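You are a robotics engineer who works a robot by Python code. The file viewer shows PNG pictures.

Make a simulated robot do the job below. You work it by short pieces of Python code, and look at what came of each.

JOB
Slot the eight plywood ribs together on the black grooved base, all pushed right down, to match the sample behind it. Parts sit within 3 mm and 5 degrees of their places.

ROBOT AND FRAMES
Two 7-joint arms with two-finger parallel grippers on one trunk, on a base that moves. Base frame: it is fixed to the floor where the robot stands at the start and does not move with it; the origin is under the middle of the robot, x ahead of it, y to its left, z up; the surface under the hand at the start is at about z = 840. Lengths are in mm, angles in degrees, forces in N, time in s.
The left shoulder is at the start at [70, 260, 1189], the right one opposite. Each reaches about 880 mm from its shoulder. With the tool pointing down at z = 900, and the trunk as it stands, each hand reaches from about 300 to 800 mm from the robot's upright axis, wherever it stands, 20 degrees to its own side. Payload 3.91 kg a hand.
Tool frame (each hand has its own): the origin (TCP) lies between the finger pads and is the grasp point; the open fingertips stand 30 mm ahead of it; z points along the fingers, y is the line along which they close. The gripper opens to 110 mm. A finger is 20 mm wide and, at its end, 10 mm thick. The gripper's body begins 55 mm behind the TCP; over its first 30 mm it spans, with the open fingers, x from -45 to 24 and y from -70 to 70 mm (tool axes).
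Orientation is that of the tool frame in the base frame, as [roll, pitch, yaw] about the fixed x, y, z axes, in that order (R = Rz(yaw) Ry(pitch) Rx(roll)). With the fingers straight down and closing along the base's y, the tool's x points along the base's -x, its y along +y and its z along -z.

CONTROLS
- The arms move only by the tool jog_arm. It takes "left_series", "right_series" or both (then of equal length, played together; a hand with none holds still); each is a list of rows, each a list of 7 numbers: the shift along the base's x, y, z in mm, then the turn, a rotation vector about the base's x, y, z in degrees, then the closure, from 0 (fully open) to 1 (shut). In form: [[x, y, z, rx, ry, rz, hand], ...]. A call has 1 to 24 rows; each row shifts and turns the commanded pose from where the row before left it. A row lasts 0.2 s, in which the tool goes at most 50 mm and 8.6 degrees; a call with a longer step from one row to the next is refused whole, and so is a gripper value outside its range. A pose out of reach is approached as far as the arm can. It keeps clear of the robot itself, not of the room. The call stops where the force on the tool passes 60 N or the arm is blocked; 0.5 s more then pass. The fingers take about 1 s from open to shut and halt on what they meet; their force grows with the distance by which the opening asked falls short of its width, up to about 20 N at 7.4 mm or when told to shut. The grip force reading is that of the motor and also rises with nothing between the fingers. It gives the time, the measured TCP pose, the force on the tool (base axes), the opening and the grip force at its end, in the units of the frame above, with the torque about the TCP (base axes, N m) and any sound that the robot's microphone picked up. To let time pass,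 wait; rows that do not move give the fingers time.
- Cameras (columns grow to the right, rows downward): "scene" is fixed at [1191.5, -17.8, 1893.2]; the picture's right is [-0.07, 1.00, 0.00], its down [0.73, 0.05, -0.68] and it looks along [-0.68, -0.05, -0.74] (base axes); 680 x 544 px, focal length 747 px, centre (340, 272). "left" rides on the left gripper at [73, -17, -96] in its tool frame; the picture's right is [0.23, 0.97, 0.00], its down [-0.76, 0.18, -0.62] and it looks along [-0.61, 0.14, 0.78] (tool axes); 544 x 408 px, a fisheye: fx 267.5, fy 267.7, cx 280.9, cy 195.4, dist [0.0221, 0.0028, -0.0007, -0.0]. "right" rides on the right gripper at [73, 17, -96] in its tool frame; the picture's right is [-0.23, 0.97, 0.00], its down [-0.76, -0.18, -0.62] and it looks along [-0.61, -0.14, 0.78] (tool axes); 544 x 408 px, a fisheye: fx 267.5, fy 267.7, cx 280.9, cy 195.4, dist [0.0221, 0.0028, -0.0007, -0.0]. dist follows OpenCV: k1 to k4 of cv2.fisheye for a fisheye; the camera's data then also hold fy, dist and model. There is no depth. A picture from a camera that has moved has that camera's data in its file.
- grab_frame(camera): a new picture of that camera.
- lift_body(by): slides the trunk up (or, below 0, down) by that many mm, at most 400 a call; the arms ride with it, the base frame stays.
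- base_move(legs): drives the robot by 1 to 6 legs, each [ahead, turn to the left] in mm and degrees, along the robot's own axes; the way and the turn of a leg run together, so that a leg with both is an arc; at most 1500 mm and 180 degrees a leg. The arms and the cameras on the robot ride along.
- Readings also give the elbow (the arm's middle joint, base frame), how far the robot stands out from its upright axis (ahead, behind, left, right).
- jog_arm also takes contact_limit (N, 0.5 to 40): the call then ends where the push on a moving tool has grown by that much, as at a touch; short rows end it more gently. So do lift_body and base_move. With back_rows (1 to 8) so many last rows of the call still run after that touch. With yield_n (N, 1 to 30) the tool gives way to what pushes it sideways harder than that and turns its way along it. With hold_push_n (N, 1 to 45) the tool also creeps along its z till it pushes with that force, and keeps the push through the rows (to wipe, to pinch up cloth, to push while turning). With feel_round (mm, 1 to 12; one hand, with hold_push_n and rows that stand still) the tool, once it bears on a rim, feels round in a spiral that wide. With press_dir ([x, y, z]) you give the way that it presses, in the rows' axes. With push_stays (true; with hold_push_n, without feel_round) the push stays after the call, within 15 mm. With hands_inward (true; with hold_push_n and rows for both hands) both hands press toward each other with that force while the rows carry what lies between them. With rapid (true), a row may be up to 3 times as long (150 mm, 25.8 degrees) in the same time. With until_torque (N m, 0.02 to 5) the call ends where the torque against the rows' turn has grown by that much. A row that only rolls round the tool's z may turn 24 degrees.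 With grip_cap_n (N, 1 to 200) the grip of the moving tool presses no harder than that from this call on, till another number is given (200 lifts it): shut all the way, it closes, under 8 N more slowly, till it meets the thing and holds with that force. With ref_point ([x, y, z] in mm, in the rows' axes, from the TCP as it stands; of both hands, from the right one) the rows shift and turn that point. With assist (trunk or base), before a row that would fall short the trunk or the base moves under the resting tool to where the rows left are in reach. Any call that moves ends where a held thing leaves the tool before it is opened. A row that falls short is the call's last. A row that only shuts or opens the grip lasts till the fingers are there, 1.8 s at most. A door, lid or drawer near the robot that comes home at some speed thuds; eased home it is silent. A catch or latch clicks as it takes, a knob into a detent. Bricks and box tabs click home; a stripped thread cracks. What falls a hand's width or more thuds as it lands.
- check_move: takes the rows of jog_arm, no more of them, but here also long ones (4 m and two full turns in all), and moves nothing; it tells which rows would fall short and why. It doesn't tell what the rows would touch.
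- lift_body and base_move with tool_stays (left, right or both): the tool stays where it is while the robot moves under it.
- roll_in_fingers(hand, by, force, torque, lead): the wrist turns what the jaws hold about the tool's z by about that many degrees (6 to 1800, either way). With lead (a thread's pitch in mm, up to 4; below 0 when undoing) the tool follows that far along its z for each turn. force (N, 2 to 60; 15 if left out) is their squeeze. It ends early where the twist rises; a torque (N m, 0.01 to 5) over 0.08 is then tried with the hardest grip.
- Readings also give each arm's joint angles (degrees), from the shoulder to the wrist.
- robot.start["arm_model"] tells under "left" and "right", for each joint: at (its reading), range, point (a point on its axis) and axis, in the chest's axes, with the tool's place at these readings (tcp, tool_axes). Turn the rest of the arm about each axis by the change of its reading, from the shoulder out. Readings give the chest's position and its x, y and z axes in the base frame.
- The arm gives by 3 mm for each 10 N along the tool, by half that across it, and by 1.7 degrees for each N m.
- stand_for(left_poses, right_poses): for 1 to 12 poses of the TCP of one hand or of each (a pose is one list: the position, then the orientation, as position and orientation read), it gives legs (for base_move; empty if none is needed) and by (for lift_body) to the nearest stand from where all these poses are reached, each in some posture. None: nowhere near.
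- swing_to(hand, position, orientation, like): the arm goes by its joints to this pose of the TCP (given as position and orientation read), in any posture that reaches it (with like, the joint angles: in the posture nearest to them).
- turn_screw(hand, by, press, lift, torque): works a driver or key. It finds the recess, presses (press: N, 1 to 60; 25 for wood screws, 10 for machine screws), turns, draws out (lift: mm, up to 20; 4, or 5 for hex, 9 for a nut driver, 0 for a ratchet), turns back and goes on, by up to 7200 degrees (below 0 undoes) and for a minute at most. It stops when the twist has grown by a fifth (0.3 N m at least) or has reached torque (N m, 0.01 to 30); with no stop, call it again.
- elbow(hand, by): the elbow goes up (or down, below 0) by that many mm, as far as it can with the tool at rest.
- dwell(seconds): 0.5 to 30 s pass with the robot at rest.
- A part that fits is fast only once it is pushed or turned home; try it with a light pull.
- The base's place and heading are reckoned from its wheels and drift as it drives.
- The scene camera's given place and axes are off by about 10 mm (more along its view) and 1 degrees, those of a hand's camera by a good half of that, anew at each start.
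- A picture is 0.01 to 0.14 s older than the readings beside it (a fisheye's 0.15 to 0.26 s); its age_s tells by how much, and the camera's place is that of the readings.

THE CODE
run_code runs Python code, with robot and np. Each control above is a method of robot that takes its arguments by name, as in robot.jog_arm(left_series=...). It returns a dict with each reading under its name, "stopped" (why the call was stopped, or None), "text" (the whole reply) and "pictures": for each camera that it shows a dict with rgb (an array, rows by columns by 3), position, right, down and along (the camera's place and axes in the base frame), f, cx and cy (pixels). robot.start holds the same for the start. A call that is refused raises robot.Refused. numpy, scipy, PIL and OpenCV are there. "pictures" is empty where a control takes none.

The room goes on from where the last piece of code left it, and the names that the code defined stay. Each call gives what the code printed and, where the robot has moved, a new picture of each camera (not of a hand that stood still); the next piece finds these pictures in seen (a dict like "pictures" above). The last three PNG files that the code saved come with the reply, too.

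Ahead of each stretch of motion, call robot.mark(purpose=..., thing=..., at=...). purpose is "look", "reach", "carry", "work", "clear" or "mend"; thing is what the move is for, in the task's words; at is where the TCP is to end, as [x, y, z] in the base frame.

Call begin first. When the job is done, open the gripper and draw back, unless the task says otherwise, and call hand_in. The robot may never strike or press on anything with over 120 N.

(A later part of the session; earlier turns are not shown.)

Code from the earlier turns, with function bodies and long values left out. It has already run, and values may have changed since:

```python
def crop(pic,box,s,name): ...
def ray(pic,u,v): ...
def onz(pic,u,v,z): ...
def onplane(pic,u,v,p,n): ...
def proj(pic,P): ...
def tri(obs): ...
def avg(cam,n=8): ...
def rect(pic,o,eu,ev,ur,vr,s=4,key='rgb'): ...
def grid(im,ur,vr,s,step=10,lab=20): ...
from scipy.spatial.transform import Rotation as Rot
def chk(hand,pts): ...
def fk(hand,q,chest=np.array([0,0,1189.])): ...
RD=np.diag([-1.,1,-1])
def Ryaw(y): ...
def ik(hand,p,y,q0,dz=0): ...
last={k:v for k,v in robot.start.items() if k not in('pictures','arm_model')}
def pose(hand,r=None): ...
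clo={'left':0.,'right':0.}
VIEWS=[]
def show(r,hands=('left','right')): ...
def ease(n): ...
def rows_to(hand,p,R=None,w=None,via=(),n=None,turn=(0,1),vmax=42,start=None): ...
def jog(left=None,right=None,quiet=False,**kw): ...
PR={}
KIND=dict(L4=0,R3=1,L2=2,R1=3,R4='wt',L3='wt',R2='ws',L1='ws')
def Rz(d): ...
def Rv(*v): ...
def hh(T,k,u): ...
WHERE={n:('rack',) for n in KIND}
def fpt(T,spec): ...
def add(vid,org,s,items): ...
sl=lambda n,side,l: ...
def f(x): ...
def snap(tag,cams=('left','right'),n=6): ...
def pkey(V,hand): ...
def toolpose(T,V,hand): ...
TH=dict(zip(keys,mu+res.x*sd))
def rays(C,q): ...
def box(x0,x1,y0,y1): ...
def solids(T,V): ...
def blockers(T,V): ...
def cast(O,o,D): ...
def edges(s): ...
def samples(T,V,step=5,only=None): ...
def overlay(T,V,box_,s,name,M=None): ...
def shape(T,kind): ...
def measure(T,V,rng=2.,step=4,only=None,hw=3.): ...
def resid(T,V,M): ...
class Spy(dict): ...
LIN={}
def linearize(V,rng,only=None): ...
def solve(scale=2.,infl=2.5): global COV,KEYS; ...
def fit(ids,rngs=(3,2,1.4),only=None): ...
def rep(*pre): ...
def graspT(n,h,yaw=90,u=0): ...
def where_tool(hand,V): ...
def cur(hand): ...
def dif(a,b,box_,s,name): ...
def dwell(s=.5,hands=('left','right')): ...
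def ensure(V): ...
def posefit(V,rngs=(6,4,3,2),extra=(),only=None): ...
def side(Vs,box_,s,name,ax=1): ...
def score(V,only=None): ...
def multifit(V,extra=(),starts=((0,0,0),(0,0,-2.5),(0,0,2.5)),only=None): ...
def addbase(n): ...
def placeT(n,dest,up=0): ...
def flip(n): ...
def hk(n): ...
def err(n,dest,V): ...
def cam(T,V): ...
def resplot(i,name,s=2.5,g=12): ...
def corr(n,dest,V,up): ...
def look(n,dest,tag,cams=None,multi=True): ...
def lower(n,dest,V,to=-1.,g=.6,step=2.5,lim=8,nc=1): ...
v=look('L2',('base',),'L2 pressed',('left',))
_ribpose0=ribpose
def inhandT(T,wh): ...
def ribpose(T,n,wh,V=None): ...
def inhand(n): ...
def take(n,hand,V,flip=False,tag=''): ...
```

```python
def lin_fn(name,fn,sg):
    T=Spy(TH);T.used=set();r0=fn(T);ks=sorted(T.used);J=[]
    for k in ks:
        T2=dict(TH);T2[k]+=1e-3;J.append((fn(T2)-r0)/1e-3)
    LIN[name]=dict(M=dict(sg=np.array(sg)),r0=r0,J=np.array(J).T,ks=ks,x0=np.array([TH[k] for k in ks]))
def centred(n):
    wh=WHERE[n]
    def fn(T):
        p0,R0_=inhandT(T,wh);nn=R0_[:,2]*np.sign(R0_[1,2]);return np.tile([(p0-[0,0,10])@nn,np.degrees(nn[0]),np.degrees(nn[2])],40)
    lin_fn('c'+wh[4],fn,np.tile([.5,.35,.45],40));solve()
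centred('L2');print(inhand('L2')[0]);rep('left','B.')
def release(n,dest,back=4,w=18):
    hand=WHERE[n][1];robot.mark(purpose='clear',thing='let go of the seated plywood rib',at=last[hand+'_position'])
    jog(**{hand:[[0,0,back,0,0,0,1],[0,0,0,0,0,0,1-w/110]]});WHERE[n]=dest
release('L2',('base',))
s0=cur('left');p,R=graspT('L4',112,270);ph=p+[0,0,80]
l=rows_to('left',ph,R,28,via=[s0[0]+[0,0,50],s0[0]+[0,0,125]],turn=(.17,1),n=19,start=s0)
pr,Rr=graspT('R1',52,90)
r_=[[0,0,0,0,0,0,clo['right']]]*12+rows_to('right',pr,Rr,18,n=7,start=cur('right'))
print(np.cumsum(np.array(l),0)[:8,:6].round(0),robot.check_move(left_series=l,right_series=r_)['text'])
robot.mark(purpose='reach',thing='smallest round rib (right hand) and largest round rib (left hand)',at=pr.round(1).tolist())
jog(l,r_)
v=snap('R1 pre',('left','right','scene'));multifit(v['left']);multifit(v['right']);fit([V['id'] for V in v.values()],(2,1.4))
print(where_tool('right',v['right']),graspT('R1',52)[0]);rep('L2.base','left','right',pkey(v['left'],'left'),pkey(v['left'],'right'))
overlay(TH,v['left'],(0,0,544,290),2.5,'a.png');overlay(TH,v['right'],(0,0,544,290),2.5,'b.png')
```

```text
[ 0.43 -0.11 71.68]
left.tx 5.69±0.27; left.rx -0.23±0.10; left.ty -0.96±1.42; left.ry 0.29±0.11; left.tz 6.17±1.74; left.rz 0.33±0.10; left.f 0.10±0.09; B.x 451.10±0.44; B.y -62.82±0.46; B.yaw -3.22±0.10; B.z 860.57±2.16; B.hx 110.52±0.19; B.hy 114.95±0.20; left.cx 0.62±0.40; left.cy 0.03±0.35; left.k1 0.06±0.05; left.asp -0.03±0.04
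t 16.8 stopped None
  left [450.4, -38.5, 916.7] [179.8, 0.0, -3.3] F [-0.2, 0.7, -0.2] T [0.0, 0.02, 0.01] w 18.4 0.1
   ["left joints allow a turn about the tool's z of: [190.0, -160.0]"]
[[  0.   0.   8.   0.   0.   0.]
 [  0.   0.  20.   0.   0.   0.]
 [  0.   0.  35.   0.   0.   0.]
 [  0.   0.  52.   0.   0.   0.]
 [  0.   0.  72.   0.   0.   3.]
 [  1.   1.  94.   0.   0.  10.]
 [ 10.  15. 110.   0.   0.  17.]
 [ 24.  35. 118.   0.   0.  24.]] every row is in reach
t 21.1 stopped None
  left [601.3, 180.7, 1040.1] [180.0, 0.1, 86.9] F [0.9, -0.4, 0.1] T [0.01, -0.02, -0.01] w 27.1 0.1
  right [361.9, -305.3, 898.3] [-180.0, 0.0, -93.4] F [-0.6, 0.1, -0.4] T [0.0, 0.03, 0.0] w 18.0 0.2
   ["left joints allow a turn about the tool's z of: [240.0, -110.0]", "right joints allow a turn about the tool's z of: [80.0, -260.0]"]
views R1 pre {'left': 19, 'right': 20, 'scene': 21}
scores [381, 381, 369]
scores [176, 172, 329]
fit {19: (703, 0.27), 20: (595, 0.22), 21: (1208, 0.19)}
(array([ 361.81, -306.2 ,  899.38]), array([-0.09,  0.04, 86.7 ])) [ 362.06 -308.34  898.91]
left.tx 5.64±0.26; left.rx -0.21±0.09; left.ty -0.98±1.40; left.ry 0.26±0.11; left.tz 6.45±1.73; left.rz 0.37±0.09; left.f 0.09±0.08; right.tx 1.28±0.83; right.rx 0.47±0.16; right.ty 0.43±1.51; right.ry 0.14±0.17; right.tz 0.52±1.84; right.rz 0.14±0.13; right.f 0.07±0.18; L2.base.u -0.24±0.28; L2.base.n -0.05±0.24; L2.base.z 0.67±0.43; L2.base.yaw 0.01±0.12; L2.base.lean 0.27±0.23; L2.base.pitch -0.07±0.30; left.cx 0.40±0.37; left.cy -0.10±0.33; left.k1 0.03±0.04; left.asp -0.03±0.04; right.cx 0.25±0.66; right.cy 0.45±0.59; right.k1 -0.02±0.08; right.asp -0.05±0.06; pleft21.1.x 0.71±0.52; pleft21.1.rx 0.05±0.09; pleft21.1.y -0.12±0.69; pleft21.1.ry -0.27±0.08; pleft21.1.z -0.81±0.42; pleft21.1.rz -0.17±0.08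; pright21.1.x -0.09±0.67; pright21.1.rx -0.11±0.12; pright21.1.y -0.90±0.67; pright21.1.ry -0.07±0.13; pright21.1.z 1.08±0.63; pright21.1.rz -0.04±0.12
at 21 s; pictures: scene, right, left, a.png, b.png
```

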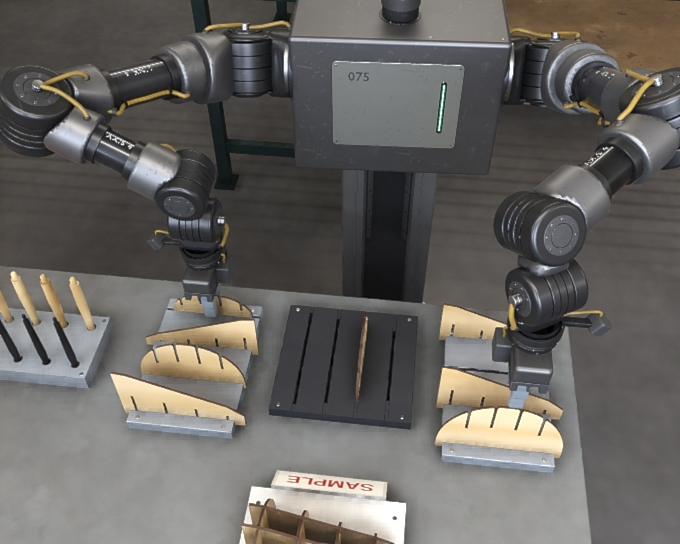

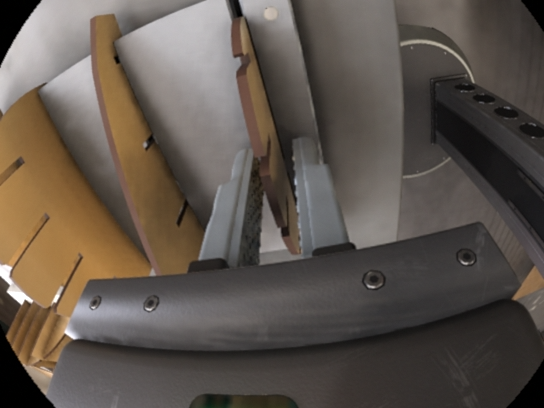

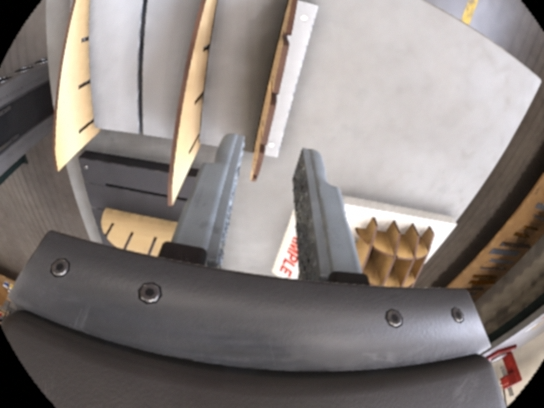

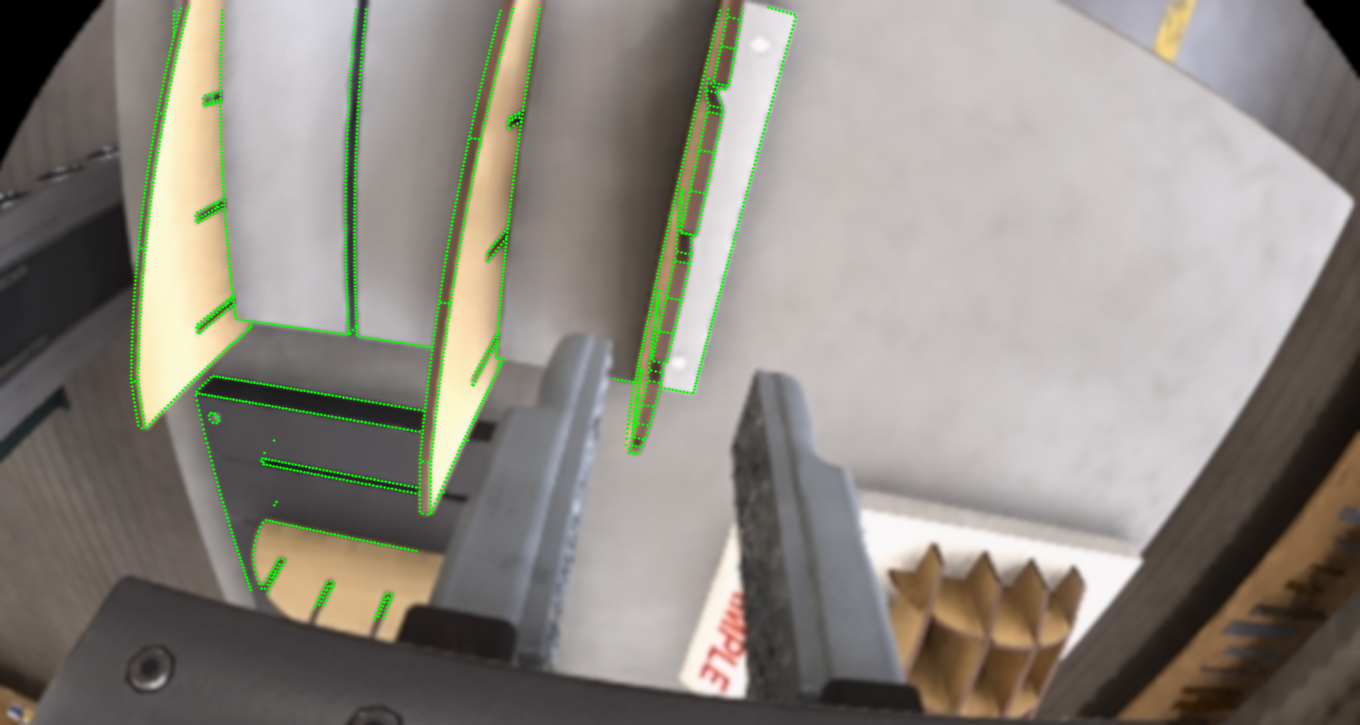

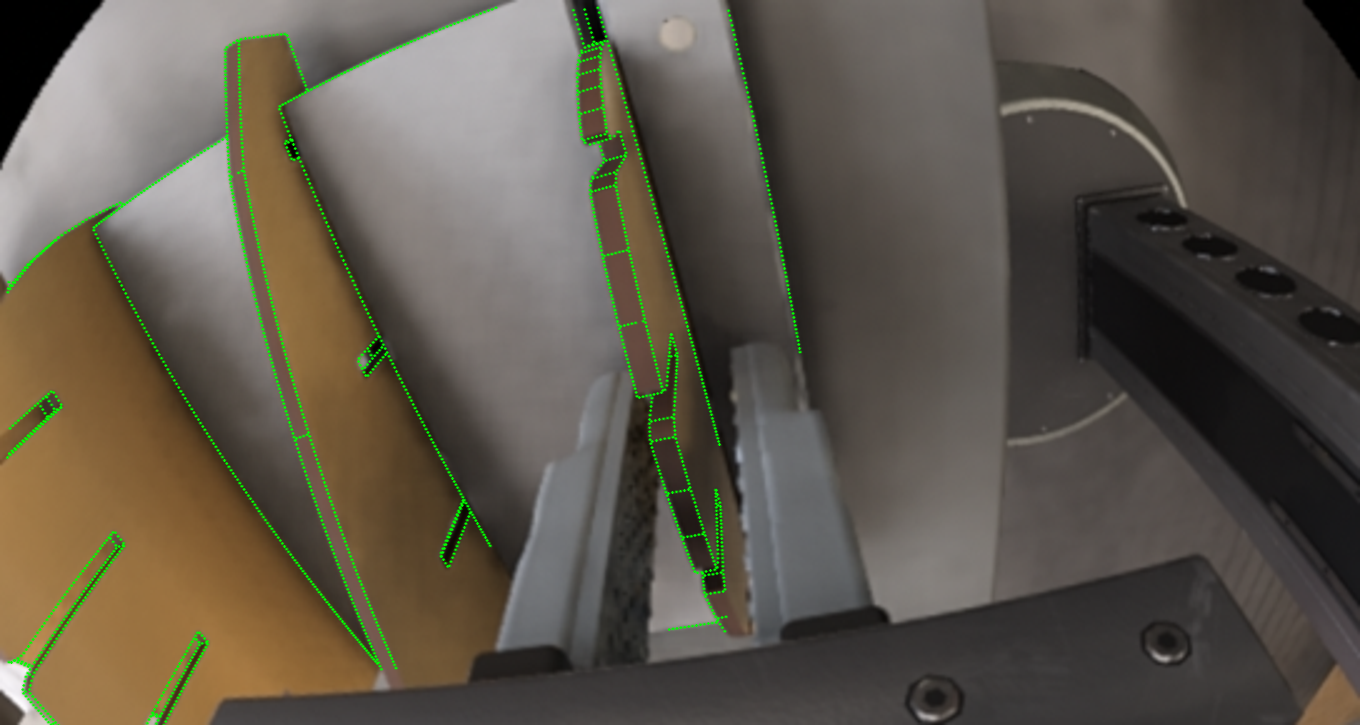

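```python
def grip(n,hand,flip,dp=(0,0,0)):
    jog(**{hand:([[*dp,0,0,0,clo[hand]]] if np.any(dp) else [])+[[0,0,0,0,0,0,1]]})
    v=snap(n+' shut',(hand,));multifit(v[hand]);fit([v[hand]['id']],(2,1.4));take(n,hand,v[hand],flip);return v
def clearance(hand,rows,n=None,s0=None):
    p,R=s0 or cur(hand);V=dict(where={k:w for k,w in WHERE.items() if w[0]!='hand'});O=solids(TH,V)
    from scipy.spatial import cKDTree
    def cloud(s):
        A,B=edges(s);return np.vstack([np.linspace(a,b,int(np.linalg.norm(a-b)/2)+2) for a,b in zip(A,B)])
    tree=cKDTree(np.vstack([cloud(s) for k,s in O.items() if k in KIND]));out=[]
    for r in rows:
        m=1e9
        for _ in range(4):
            p=p+np.array(r[:3])/4;R=Rv(*(np.array(r[3:6])/4))@R;w=max(2,(1-r[6])*55)
            pts=[cloud((np.array([0,s*(w+6),-12]),np.eye(3),[box(-11,11,-6,6)],42)) for s in(-1,1)]+[cloud((np.array([0,0,-70]),np.eye(3),[box(-45,24,-70,70)],15))]
            if n: pts.append(cloud((*inhand(n),[shape(TH,KIND[n])],2)))
            m=min(m,tree.query(np.vstack(pts)@R.T+p)[0].min())
        out.append(int(m))
    print('clearance',out)
v=grip('R1','right',True)
p,R=placeT('R1',('base',),20);print(p,Rot.from_matrix(R@RD).as_euler('xyz',degrees=True))
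s0=cur('right')
rows=rows_to('right',p,R,via=[s0[0]+[0,0,70],s0[0]+[0,0,135],p+[0,0,125],p+[0,0,50]],turn=(.2,.83),n=24,start=s0)
clearance('right',rows,'R1');print(robot.check_move(right_series=rows)['text'])
```

```text
t 21.8 stopped None
  right [362.7, -306.0, 899.7] [-179.9, 0.0, -93.4] F [2.0, -1.4, -0.5] T [0.03, -0.03, -0.03] w 3.3 20.1
   ["right joints allow a turn about the tool's z of: [80.0, -260.0]"]
views R1 shut {'right': 22}
scores [303, 303, 200]
fit {22: (579, 0.26)}
in hand [ 2.38  0.33 51.65] [0.25 0.09 0.04]
[452.75  12.95 918.17] [  0.25  -0.09 176.81]
clearance [27, 37, 49, 53, 55, 63, 67, 72, 65, 54, 46, 44, 50, 74, 60, 51, 48, 49, 47, 36, 34, 34, 34, 34]
every row is in reach
at 22 s; pictures: scene, right
```

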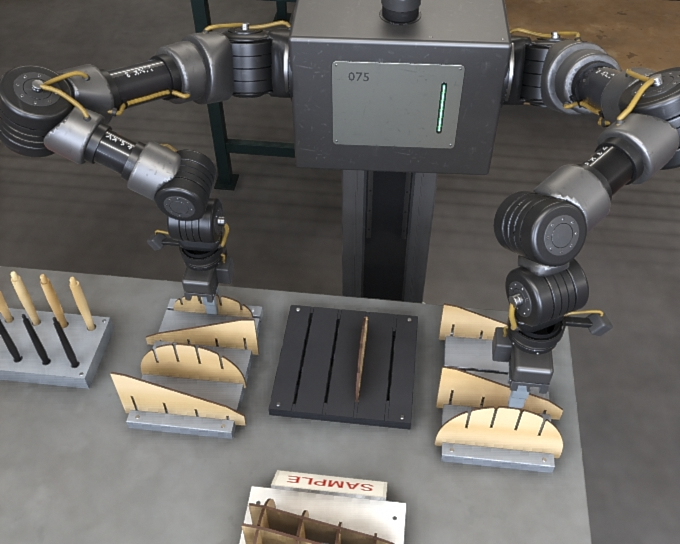

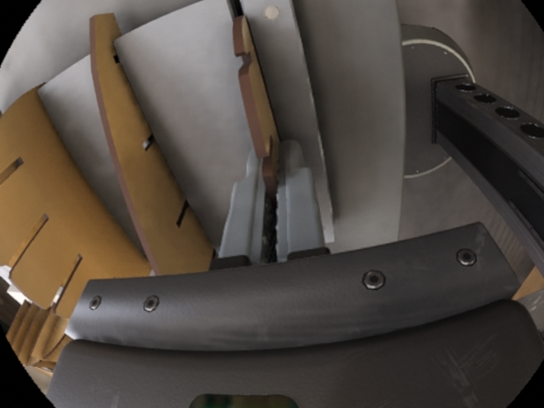

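```python
robot.mark(purpose='carry',thing='smallest round plywood rib to the shortest groove',at=(p-[0,0,20]).round(1).tolist())
jog(right=rows)
v=look('R1',('base',),'R1 hover',('right','left','scene'));centred('R1');err('R1',('base',),v['right']);rep('right','L2.base')
overlay(TH,v['right'],(0,0,544,290),2.5,'a.png');overlay(TH,v['left'],(60,120,240,260),5,'b.png');crop(v['left'],(60,120,240,260),5,'c.png')
```

```text
t 27.0 stopped None
  right [451.5, 11.2, 919.8] [179.4, -0.1, -3.4] F [0.6, -0.7, -0.7] T [0.01, -0.02, 0.0] w 3.3 20.4
   ["right joints allow a turn about the tool's z of: [160.0, -200.0]"]
views R1 hover {'right': 23, 'left': 24, 'scene': 25}
scores [596, 596, 351]
scores [369, 369, 369]
fit {23: (1049, 0.21), 24: (648, 0.27), 25: (1111, 0.19)}
ERR R1 pos [-1.81 -2.05 19.86] rot [-0.73 -0.21 -0.03]
  tool (array([450.98,  11.49, 918.28]), array([  0.66,   0.08, 176.71])) slip [-0.01  0.16  0.01 -0.28  0.03 -0.07]
ERR R1 pos [-1.8  -2.01 19.87] rot [-0.72 -0.23 -0.07]
right.tx 0.65±0.30; right.rx 0.51±0.11; right.ty 0.34±1.43; right.ry 0.01±0.13; right.tz 1.36±1.76; right.rz 0.14±0.09; right.f 0.14±0.09; L2.base.u -0.16±0.17; L2.base.n -0.11±0.13; L2.base.z 0.42±0.26; L2.base.yaw -0.06±0.05; L2.base.lean 0.19±0.11; L2.base.pitch 0.03±0.13; right.cx -0.67±0.50; right.cy 0.31±0.37; right.k1 -0.10±0.05; right.asp -0.06±0.05
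at 27 s; pictures: scene, right, a.png, b.png, c.png
```

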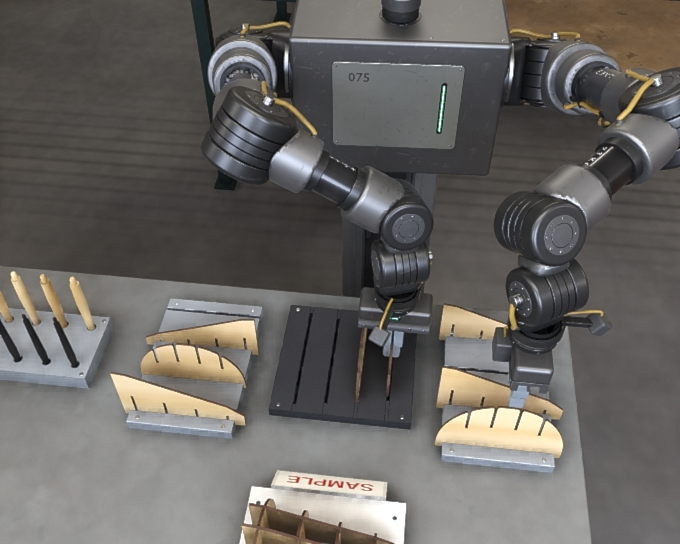

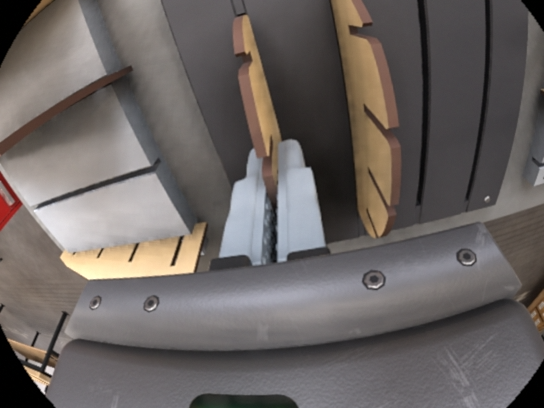

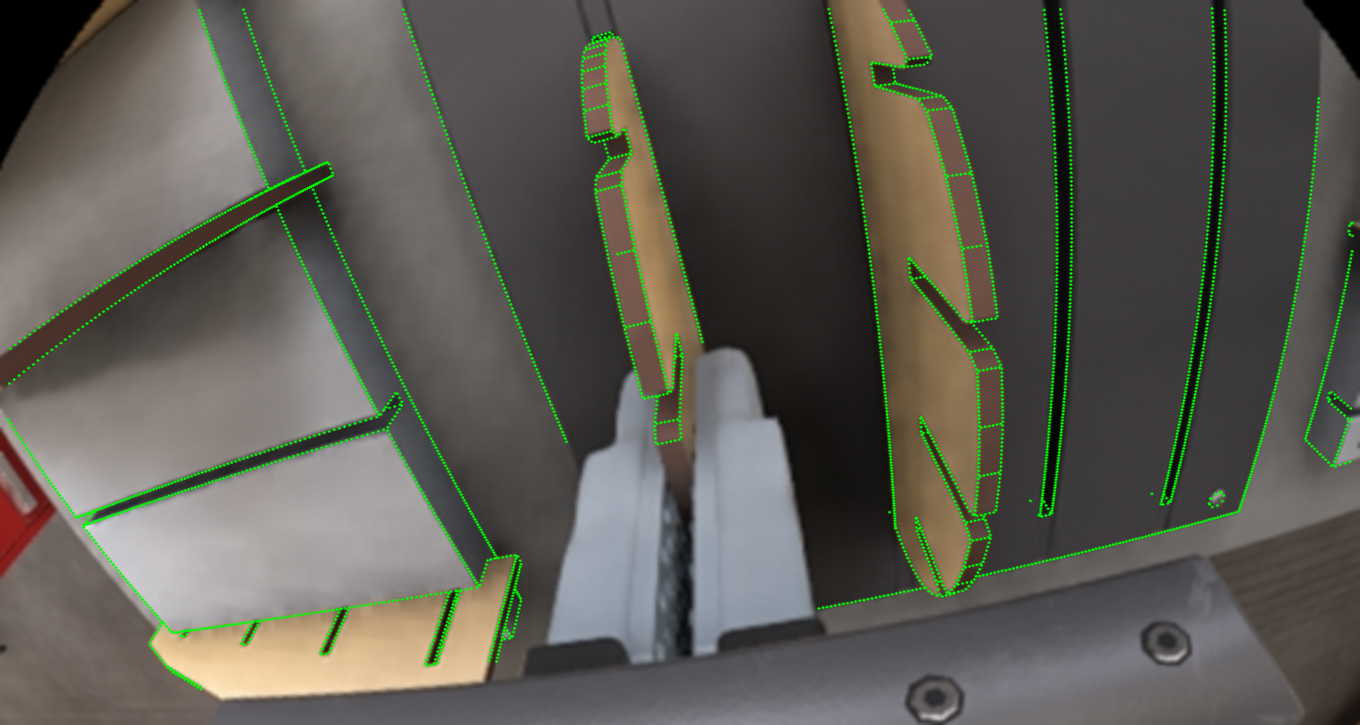

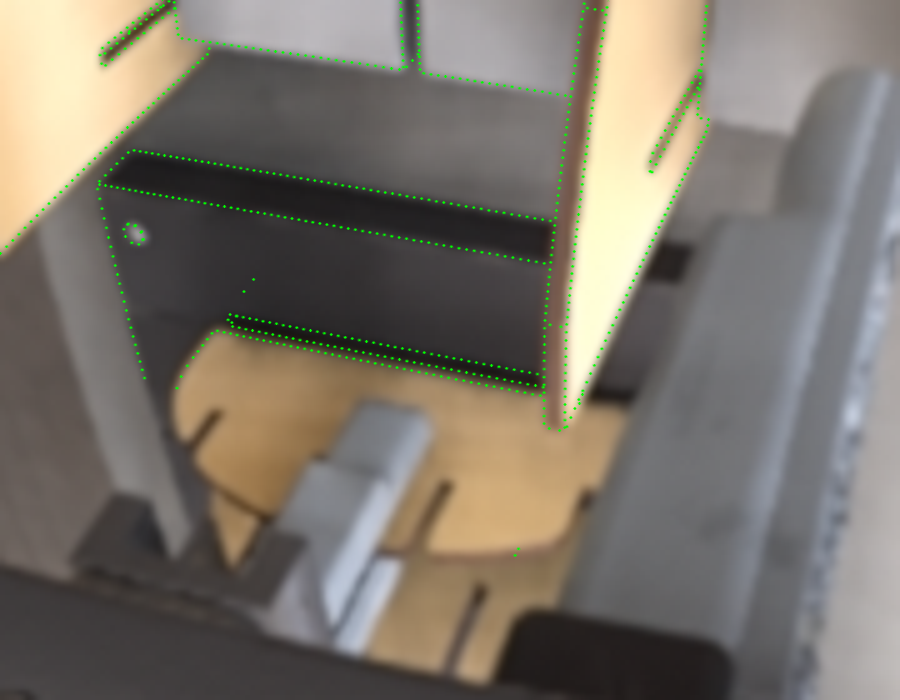

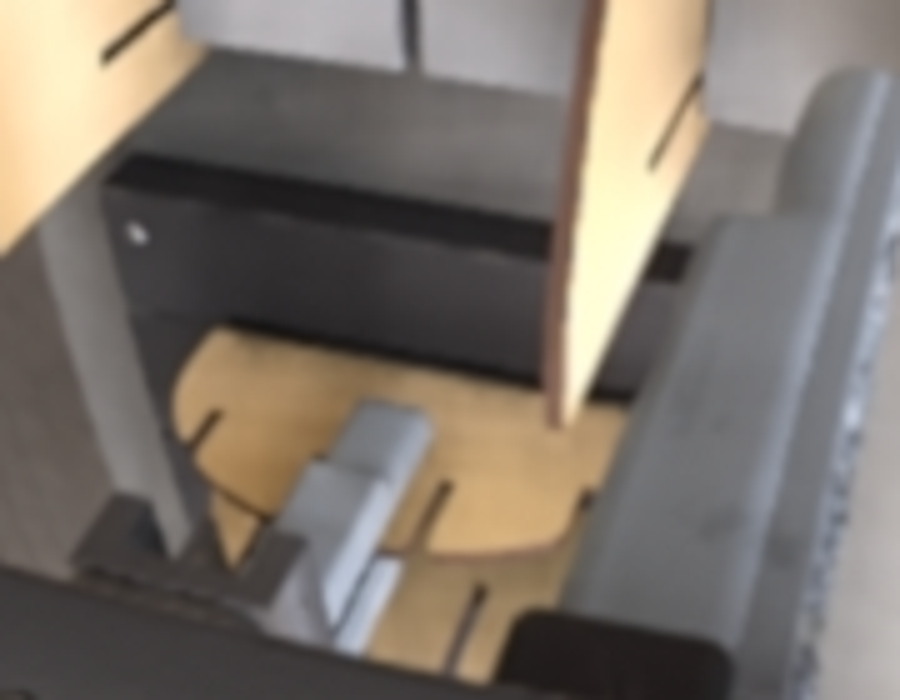

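```python
def nudge(n,dest,V,up,g=.85):
    dp,rv=corr(n,dest,V,up);dp[:2]*=g;rv*=g;print('nudge',dp,rv)
    k=max(2,int(np.ceil(abs(dp[2])/8)));a=np.diff(np.r_[0,ease(k)])
    return jog(**{WHERE[n][1]:[[*(dp*x),*(rv*x),1] for x in a]})
nudge('R1',('base',),v['right'],16.5)
v=look('R1',('base',),'R1 mouth',('right',))
```

```text
nudge [ 1.76  1.06 -3.36] [0.62 0.16 0.06]
t 27.7 stopped None
  right [454.0, 14.5, 914.0] [-179.7, 0.0, -3.3] F [-0.2, -0.3, -0.1] T [0.0, -0.03, -0.03] w 3.3 19.7
   ["right joints allow a turn about the tool's z of: [160.0, -200.0]"]
views R1 mouth {'right': 26}
scores [350, 285, 399]
fit {26: (1047, 0.2)}
ERR R1 pos [-0.7  -0.46 17.01] rot [-0.19 -0.17 -0.08]
  tool (array([452.76,  12.42, 915.19]), array([  0.09,   0.02, 176.7 ])) slip [ 0.01  0.13 -0.01 -0.25  0.04 -0.04]
at 28 s; pictures: scene, right
```

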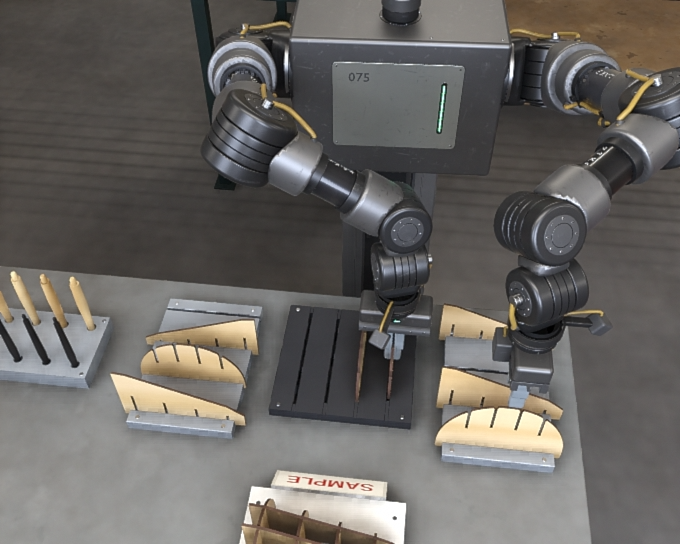

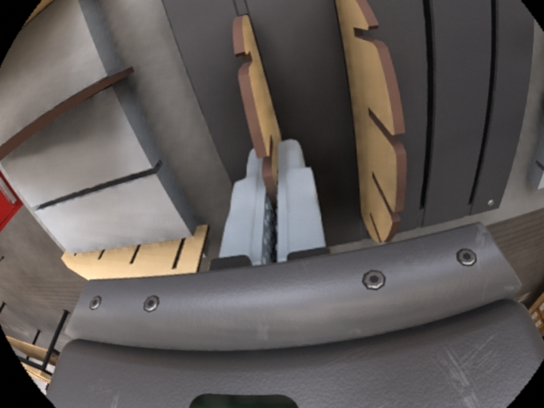

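```python
EST={'left':toolpose(TH,VIEWS[24],'left'),'right':toolpose(TH,VIEWS[26],'right')}
_jog0=jog
def jog(left=None,right=None,**kw):
    r=_jog0(left,right,**kw)
    for h,s in(('left',left),('right',right)):
        if s is None: continue
        p,R=EST[h]
        if r['stopped']: EST[h]=pose(h);continue
        for x in s: p=p+np.array(x[:3]);R=Rv(*x[3:6])@R
        EST[h]=(p,R)
    return r
def cur(hand): return EST[hand]
def multifit(V,extra=(),only=None):
    ensure(V);h=V['cam'];k=pkey(V,h);T0=dict(TH);best=None;sc=[];d0=EST[h][0]-V['state'][h+'_position']
    for s in (d0,(0,0,0),(0,0,-2.5),(0,0,2.5)):
        TH.update(T0)
        for a,x in zip('xyz',s): TH[k+'.'+a]=float(x);TH[k+'.r'+a]=0.
        posefit(V,(4,3,2),extra,only);c=score(V,only);sc.append(round(c))
        if best is None or c>best[0]: best=(c,dict(TH))
    TH.update(best[1]);print('scores',sc)
_fit0=fit
def fit(ids,rngs=(2,1.4),only=None):
    _fit0(ids,rngs,only)
    for i in ids:
        V=VIEWS[i];h=V['cam']
        if h!='scene' and V['state']['time_s']==last['time_s']:
            new=toolpose(TH,V,h);print('  seen-commanded',h,new[0]-EST[h][0],Rot.from_matrix(new[1]@EST[h][1].T).as_rotvec(degrees=True));EST[h]=new
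lower('R1',('base',),v['right'],to=-2,g=.9)
v=look('R1',('base',),'R1 in',('right',))
```

```text
t 30.0 stopped stopped in row 8 (right hand): the force on the tool changed by as much as was asked; the commanded pose now lies on the row's line, as far along as the tool got
  right [453.4, 12.9, 899.7] [-179.7, 0.1, -3.2] F [-0.1, -0.6, 0.5] T [-0.06, -0.01, 0.01] w 3.3 19.9
   ["right joints allow a turn about the tool's z of: [160.0, -200.0]", "stopped in row 8 (right hand): the force on the tool changed by as much as was asked; the commanded pose now lies on the row's line, as far along as the tool got"]
views R1 in {'right': 27}
scores [580, 580, 582, 582]
fit {27: (1014, 0.22)}
  seen-commanded right [ 0.69 -0.33 -0.75] [ 0.02  0.15 -0.06]
ERR R1 pos [0.53 0.1  0.72] rot [ 0.17  0.09 -0.04]
  tool (array([454.09,  12.57, 898.95]), array([ -0.31,  -0.25, 176.74])) slip [ 0.    0.12 -0.03 -0.28  0.03 -0.05]
at 30 s; pictures: scene, right
```

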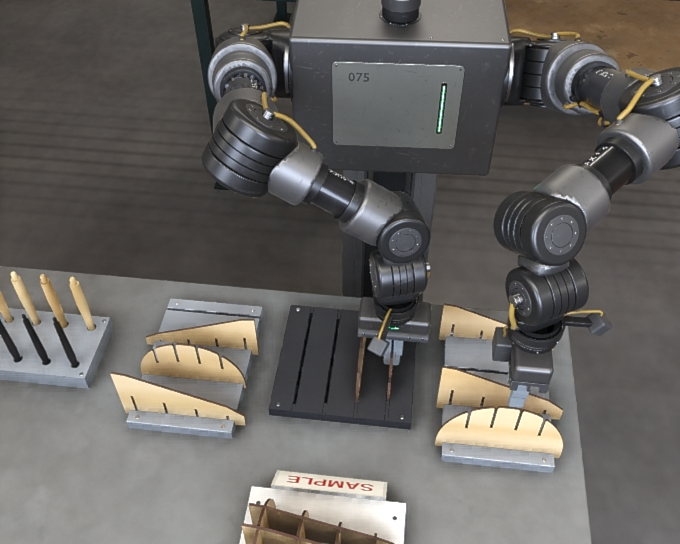

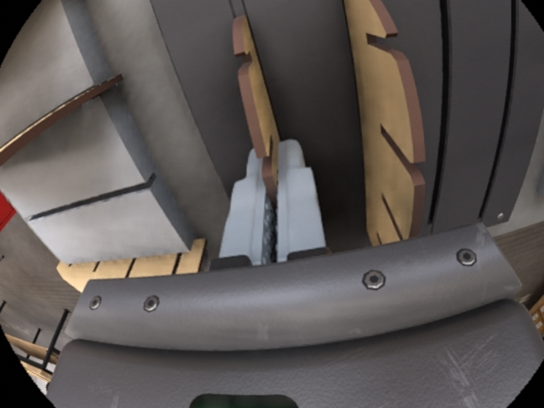

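```python
def release(n,dest,back=0,w=18):
    hand=WHERE[n][1];robot.mark(purpose='clear',thing='let go of the seated plywood rib',at=last[hand+'_position'])
    e=EST[hand];jog(**{hand:([[0,0,back,0,0,0,1]] if back else [])+[[0,0,0,0,0,0,1-w/110]]});WHERE[n]=dest;EST[hand]=e
release('R1',('base',))
s0=cur('right');p,R=graspT('R3',92,90)
rows=rows_to('right',p,R,20,via=[s0[0]+[0,0,50],s0[0]+[0,0,125],p+[0,0,100],p+[0,0,50]],turn=(.15,.82),n=23,start=s0)
clearance('right',rows);print(robot.check_move(right_series=rows)['text']);print((np.cumsum(np.array(rows),0)[-7:,:3]+s0[0]-p).round(1))
```

```text
t 30.5 stopped None
  right [453.7, 13.0, 899.5] [-179.7, 0.1, -3.2] F [-0.3, -0.3, -0.1] T [-0.03, -0.02, 0.01] w 18.2 0.1
   ["right joints allow a turn about the tool's z of: [160.0, -200.0]"]
clearance [7, 6, 6, 6, 19, 32, 42, 51, 58, 65, 79, 76, 68, 66, 64, 53, 46, 35, 15, 8, 8, 8, 8]
every row is in reach
[[-2.8 19.  88.3]
 [-0.   0.  76.7]
 [ 0.   0.  55.7]
 [ 0.   0.  37.3]
 [ 0.   0.  21.9]
 [ 0.   0.   9.4]
 [ 0.   0.   0. ]]
at 31 s; pictures: scene, right
```

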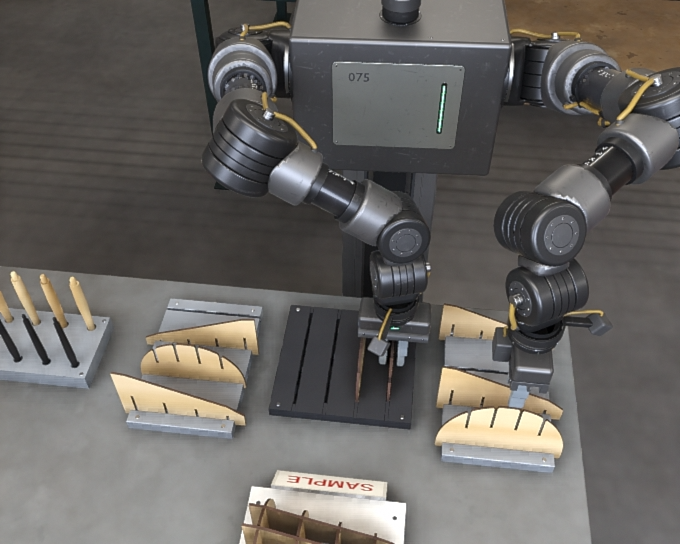

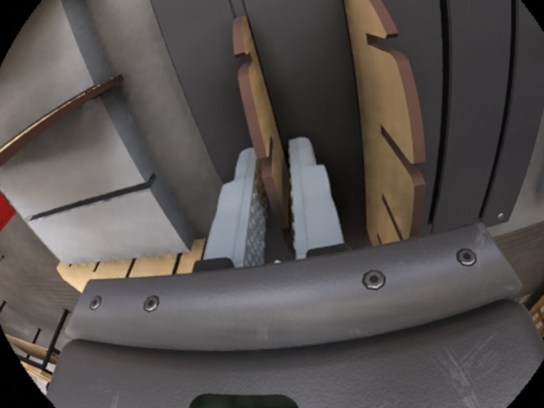

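```python
rows=rows_to('right',p,R,26,via=[s0[0]+[0,0,50],s0[0]+[0,0,125],p+[0,0,105],p+[0,0,50]],turn=(.15,.82),n=23,start=s0)
robot.mark(purpose='reach',thing='176 mm round plywood rib',at=p.round(1).tolist())
jog(right=rows)
def pre(n,hand,h,yaw,u=0,cams=None):
    v=snap(n+' pre',cams or (hand,'scene'))
    for c in v:
        if c!='scene': multifit(v[c])
    fit([V['id'] for V in v.values()]);p,R=graspT(n,h,yaw,u);print('off',EST[hand][0]-p,Rot.from_matrix(EST[hand][1]@R.T).as_rotvec(degrees=True));return v
v=pre('R3','right',92,90);rep('R1.base','L2.base')
```

```text
t 35.7 stopped None
  right [501.8, -317.8, 939.3] [179.9, 0.1, -92.9] F [0.5, -0.3, -0.8] T [0.01, -0.01, 0.04] w 24.5 0.0
   ["right joints allow a turn about the tool's z of: [100.0, -240.0]"]
views R3 pre {'right': 28, 'scene': 29}
scores [484, 484, 336, 484]
fit {28: (820, 0.15), 29: (1062, 0.18)}
  seen-commanded right [ 0.38 -0.9  -0.26] [0.21 0.17 0.4 ]
off [ 0.53 -0.74 -0.26] [0.21 0.17 0.42]
L2.base.u -0.08±0.13; L2.base.n -0.15±0.09; L2.base.z 0.58±0.22; L2.base.yaw -0.06±0.03; L2.base.lean 0.16±0.08; L2.base.pitch -0.01±0.10; R1.base.u 0.00±0.40; R1.base.n 0.04±0.26; R1.base.z -0.00±0.70; R1.base.yaw -0.02±0.16; R1.base.lean -0.32±0.33; R1.base.pitch 0.00±0.40
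at 36 s; pictures: scene, right
```

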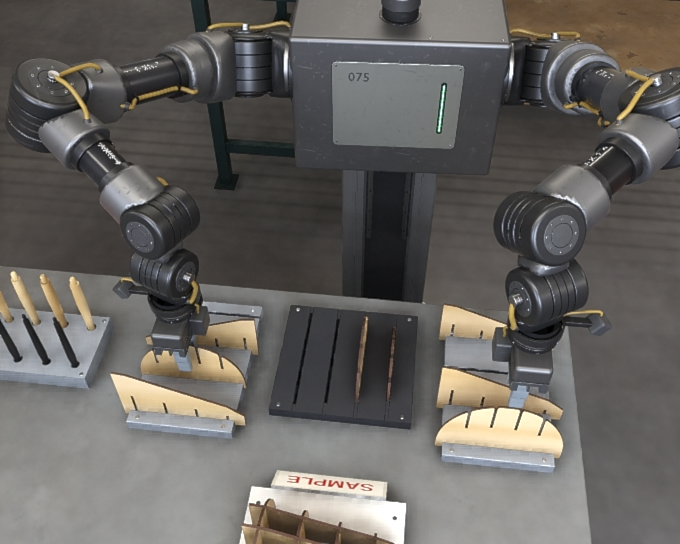

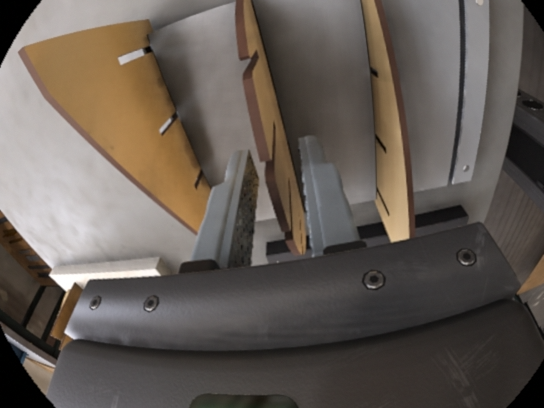

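```python
def grip(n,hand,flip,h,yaw,u=0):
    p,R=graspT(n,h,yaw,u);nn=R[:,1];dp=nn*((p-EST[hand][0])@nn)*.7;rv=Rot.from_matrix(R@EST[hand][1].T).as_rotvec(degrees=True)*.7
    first=[[*dp,*rv,.88]] if np.linalg.norm(dp)>.3 or abs(rv[2])>.2 else []
    jog(**{hand:first+[[0,0,0,0,0,0,1]]})
    v=snap(n+' shut',(hand,));multifit(v[hand]);fit([v[hand]['id']]);take(n,hand,v[hand],flip);return v
v=grip('R3','right',True,92,90)
p,R=placeT('R3',('base',),19);print(p,Rot.from_matrix(R@RD).as_euler('xyz',degrees=True))
s0=cur('right')
rows=rows_to('right',p,R,via=[s0[0]+[0,0,80],s0[0]+[0,0,145],p+[0,0,125],p+[0,0,50]],turn=(.24,.87),n=24,start=s0)
clearance('right',rows,'R3');print(robot.check_move(right_series=rows)['text'],np.abs(np.array(rows)).max(0))
```

```text
t 36.4 stopped None
  right [500.8, -315.7, 940.3] [179.9, -0.4, -93.5] F [-0.2, 0.7, 0.7] T [0.09, 0.04, 0.03] w 3.1 19.7
   ["right joints allow a turn about the tool's z of: [100.0, -240.0]"]
views R3 shut {'right': 30}
scores [455, 455, 301, 455]
fit {30: (785, 0.18)}
  seen-commanded right [-0.49  0.05  1.2 ] [-0.25  0.11 -0.12]
in hand [-1.05 -0.38 92.93] [ 0.18 -0.2   0.01]
[450.05 -87.49 958.42] [  0.18   0.2  176.78]
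clearance [53, 54, 54, 55, 61, 65, 65, 61, 58, 56, 56, 57, 60, 66, 77, 75, 60, 47, 44, 45, 44, 37, 34, 33]
every row is in reach [ 5.82 25.69 21.51  0.    0.    8.14  1.  ]
at 36 s; pictures: scene, right
```

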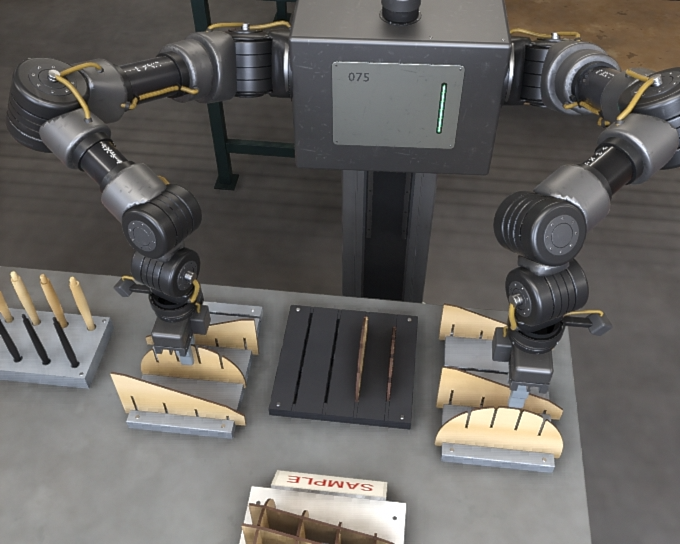

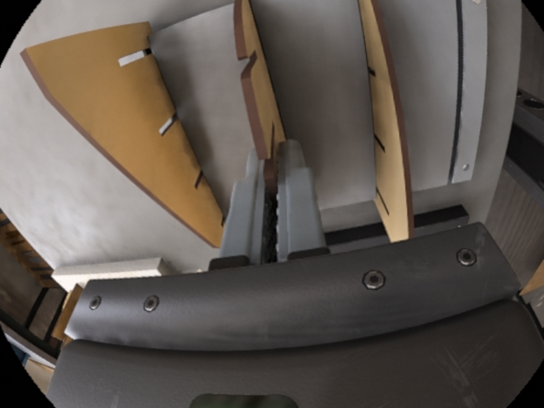

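```python
robot.mark(purpose='carry',thing='176 mm round plywood rib to its groove',at=(p-[0,0,19]).round(1).tolist())
jog(right=rows)
v=look('R3',('base',),'R3 hover',('right','scene'));centred('R3');err('R3',('base',),v['right']);rep('R1.base','L2.base')
overlay(TH,v['right'],(0,0,544,290),2.5,'a.png')
```

```text
t 41.6 stopped None
  right [450.5, -85.1, 957.6] [-180.0, -0.3, -3.5] F [0.7, -0.1, -0.4] T [-0.02, 0.0, 0.0] w 3.1 19.7
   ["right joints allow a turn about the tool's z of: [160.0, -190.0]"]
views R3 hover {'right': 31, 'scene': 32}
scores [392, 684, 371, 684]
fit {31: (1211, 0.25), 32: (1126, 0.19)}
  seen-commanded right [0.16 2.93 2.11] [ 0.19  0.04 -0.18]
ERR R3 pos [ 0.35  2.52 21.4 ] rot [-0.2  -0.07 -0.17]
  tool (array([450.21, -84.56, 960.53]), array([ -0.02,   0.15, 176.59])) slip [ 0.2   0.15  0.   -0.4   0.14 -0.02]
ERR R3 pos [ 0.36  2.54 21.41] rot [-0.19 -0.08 -0.17]
L2.base.u -0.04±0.10; L2.base.n -0.18±0.08; L2.base.z 0.76±0.19; L2.base.yaw -0.05±0.03; L2.base.lean 0.06±0.07; L2.base.pitch 0.05±0.08; R1.base.u 0.51±0.14; R1.base.n 0.08±0.20; R1.base.z 0.34±0.24; R1.base.yaw -0.05±0.10; R1.base.lean -0.36±0.24; R1.base.pitch 0.10±0.16
at 42 s; pictures: scene, right, a.png
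```

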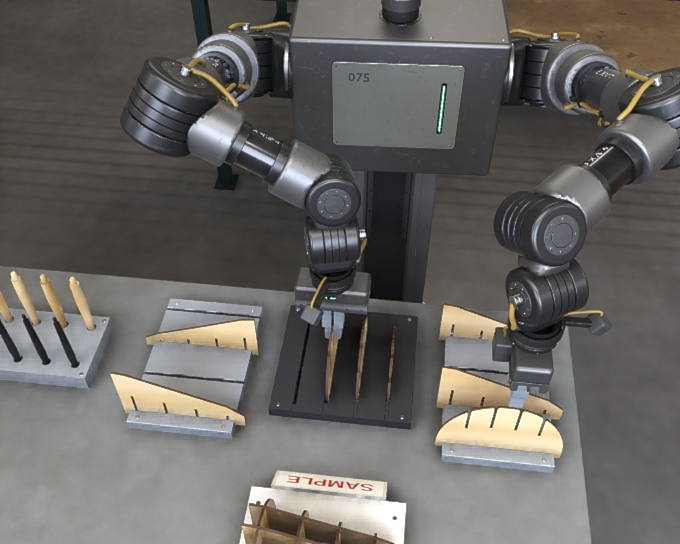

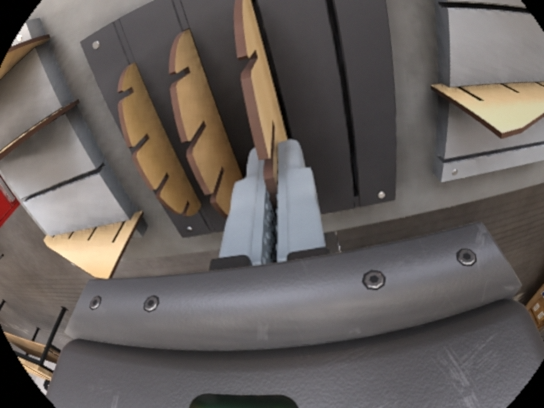

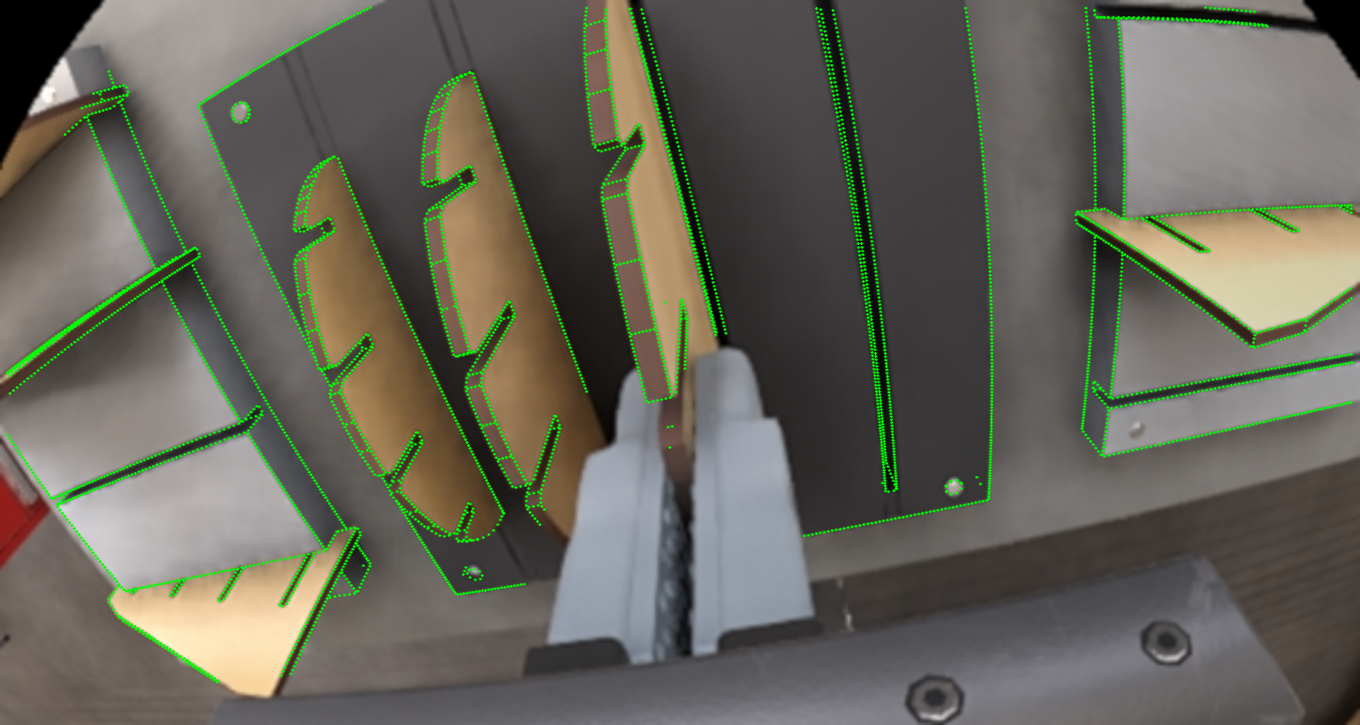

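```python
for n in KIND:
    addbase(n);PR[n+'.base.z']=(.55,.5)
    if WHERE[n][0]!='base': TH[n+'.base.z']=.55
nudge('R3',('base',),v['right'],16.,g=.9)
v=look('R3',('base',),'R3 mouth',('right',))
```

```text
nudge [-0.35 -2.54 -4.86] [0.17 0.06 0.15]
t 42.5 stopped None
  right [449.6, -88.2, 953.2] [-179.5, -0.1, -3.4] F [0.0, 0.8, -1.2] T [0.05, 0.01, 0.02] w 3.1 20.0
   ["right joints allow a turn about the tool's z of: [160.0, -190.0]"]
views R3 mouth {'right': 33}
scores [708, 709, 708, 711]
fit {33: (1234, 0.23)}
  seen-commanded right [ 0.23 -0.96 -3.29] [ 0.25  0.3  -0.09]
ERR R3 pos [-0.02 -0.21 12.8 ] rot [ 0.24  0.27 -0.13]
  tool (array([450.09, -88.06, 952.38]), array([ -0.41,  -0.23, 176.65])) slip [ 0.22  0.16 -0.09 -0.37  0.2  -0.01]
at 42 s; pictures: scene, right
```

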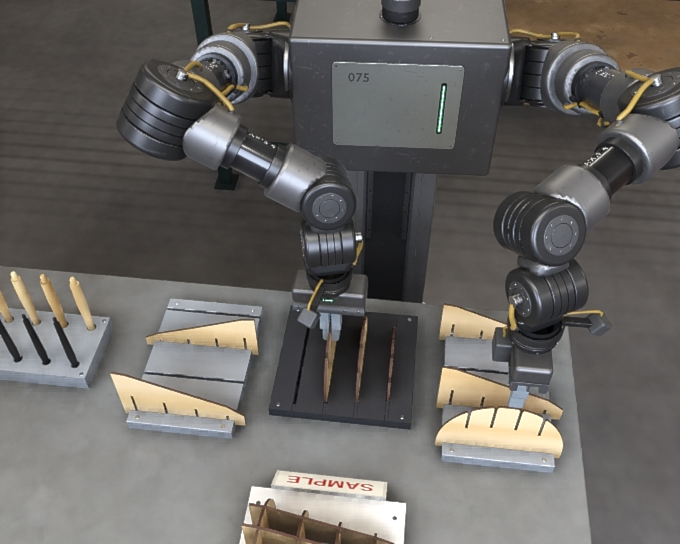

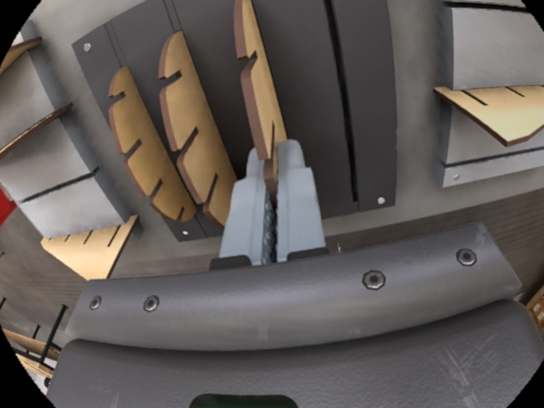

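```python
lower('R3',('base',),v['right'],to=-3,g=.5,step=3,lim=10)
v=look('R3',('base',),'R3 in',('right',))
```

```text
t 44.0 stopped None
  right [450.0, -88.8, 940.1] [-179.8, -0.3, -3.3] F [-0.2, -0.4, 6.1] T [0.03, -0.07, 0.0] w 3.1 20.2
   ["right joints allow a turn about the tool's z of: [160.0, -190.0]"]
views R3 in {'right': 34}
scores [699, 699, 699, 699]
fit {34: (1203, 0.22)}
  seen-commanded right [-0.34 -0.65  3.16] [ 0.12 -0.29  0.01]
ERR R3 pos [ 0.28 -0.52  0.21] rot [ 0.28 -0.24 -0.04]
  tool (array([449.56, -88.39, 939.74]), array([ -0.43,   0.18, 176.72])) slip [ 0.23  0.18 -0.13 -0.36  0.3  -0.03]
at 44 s; pictures: scene, right
```

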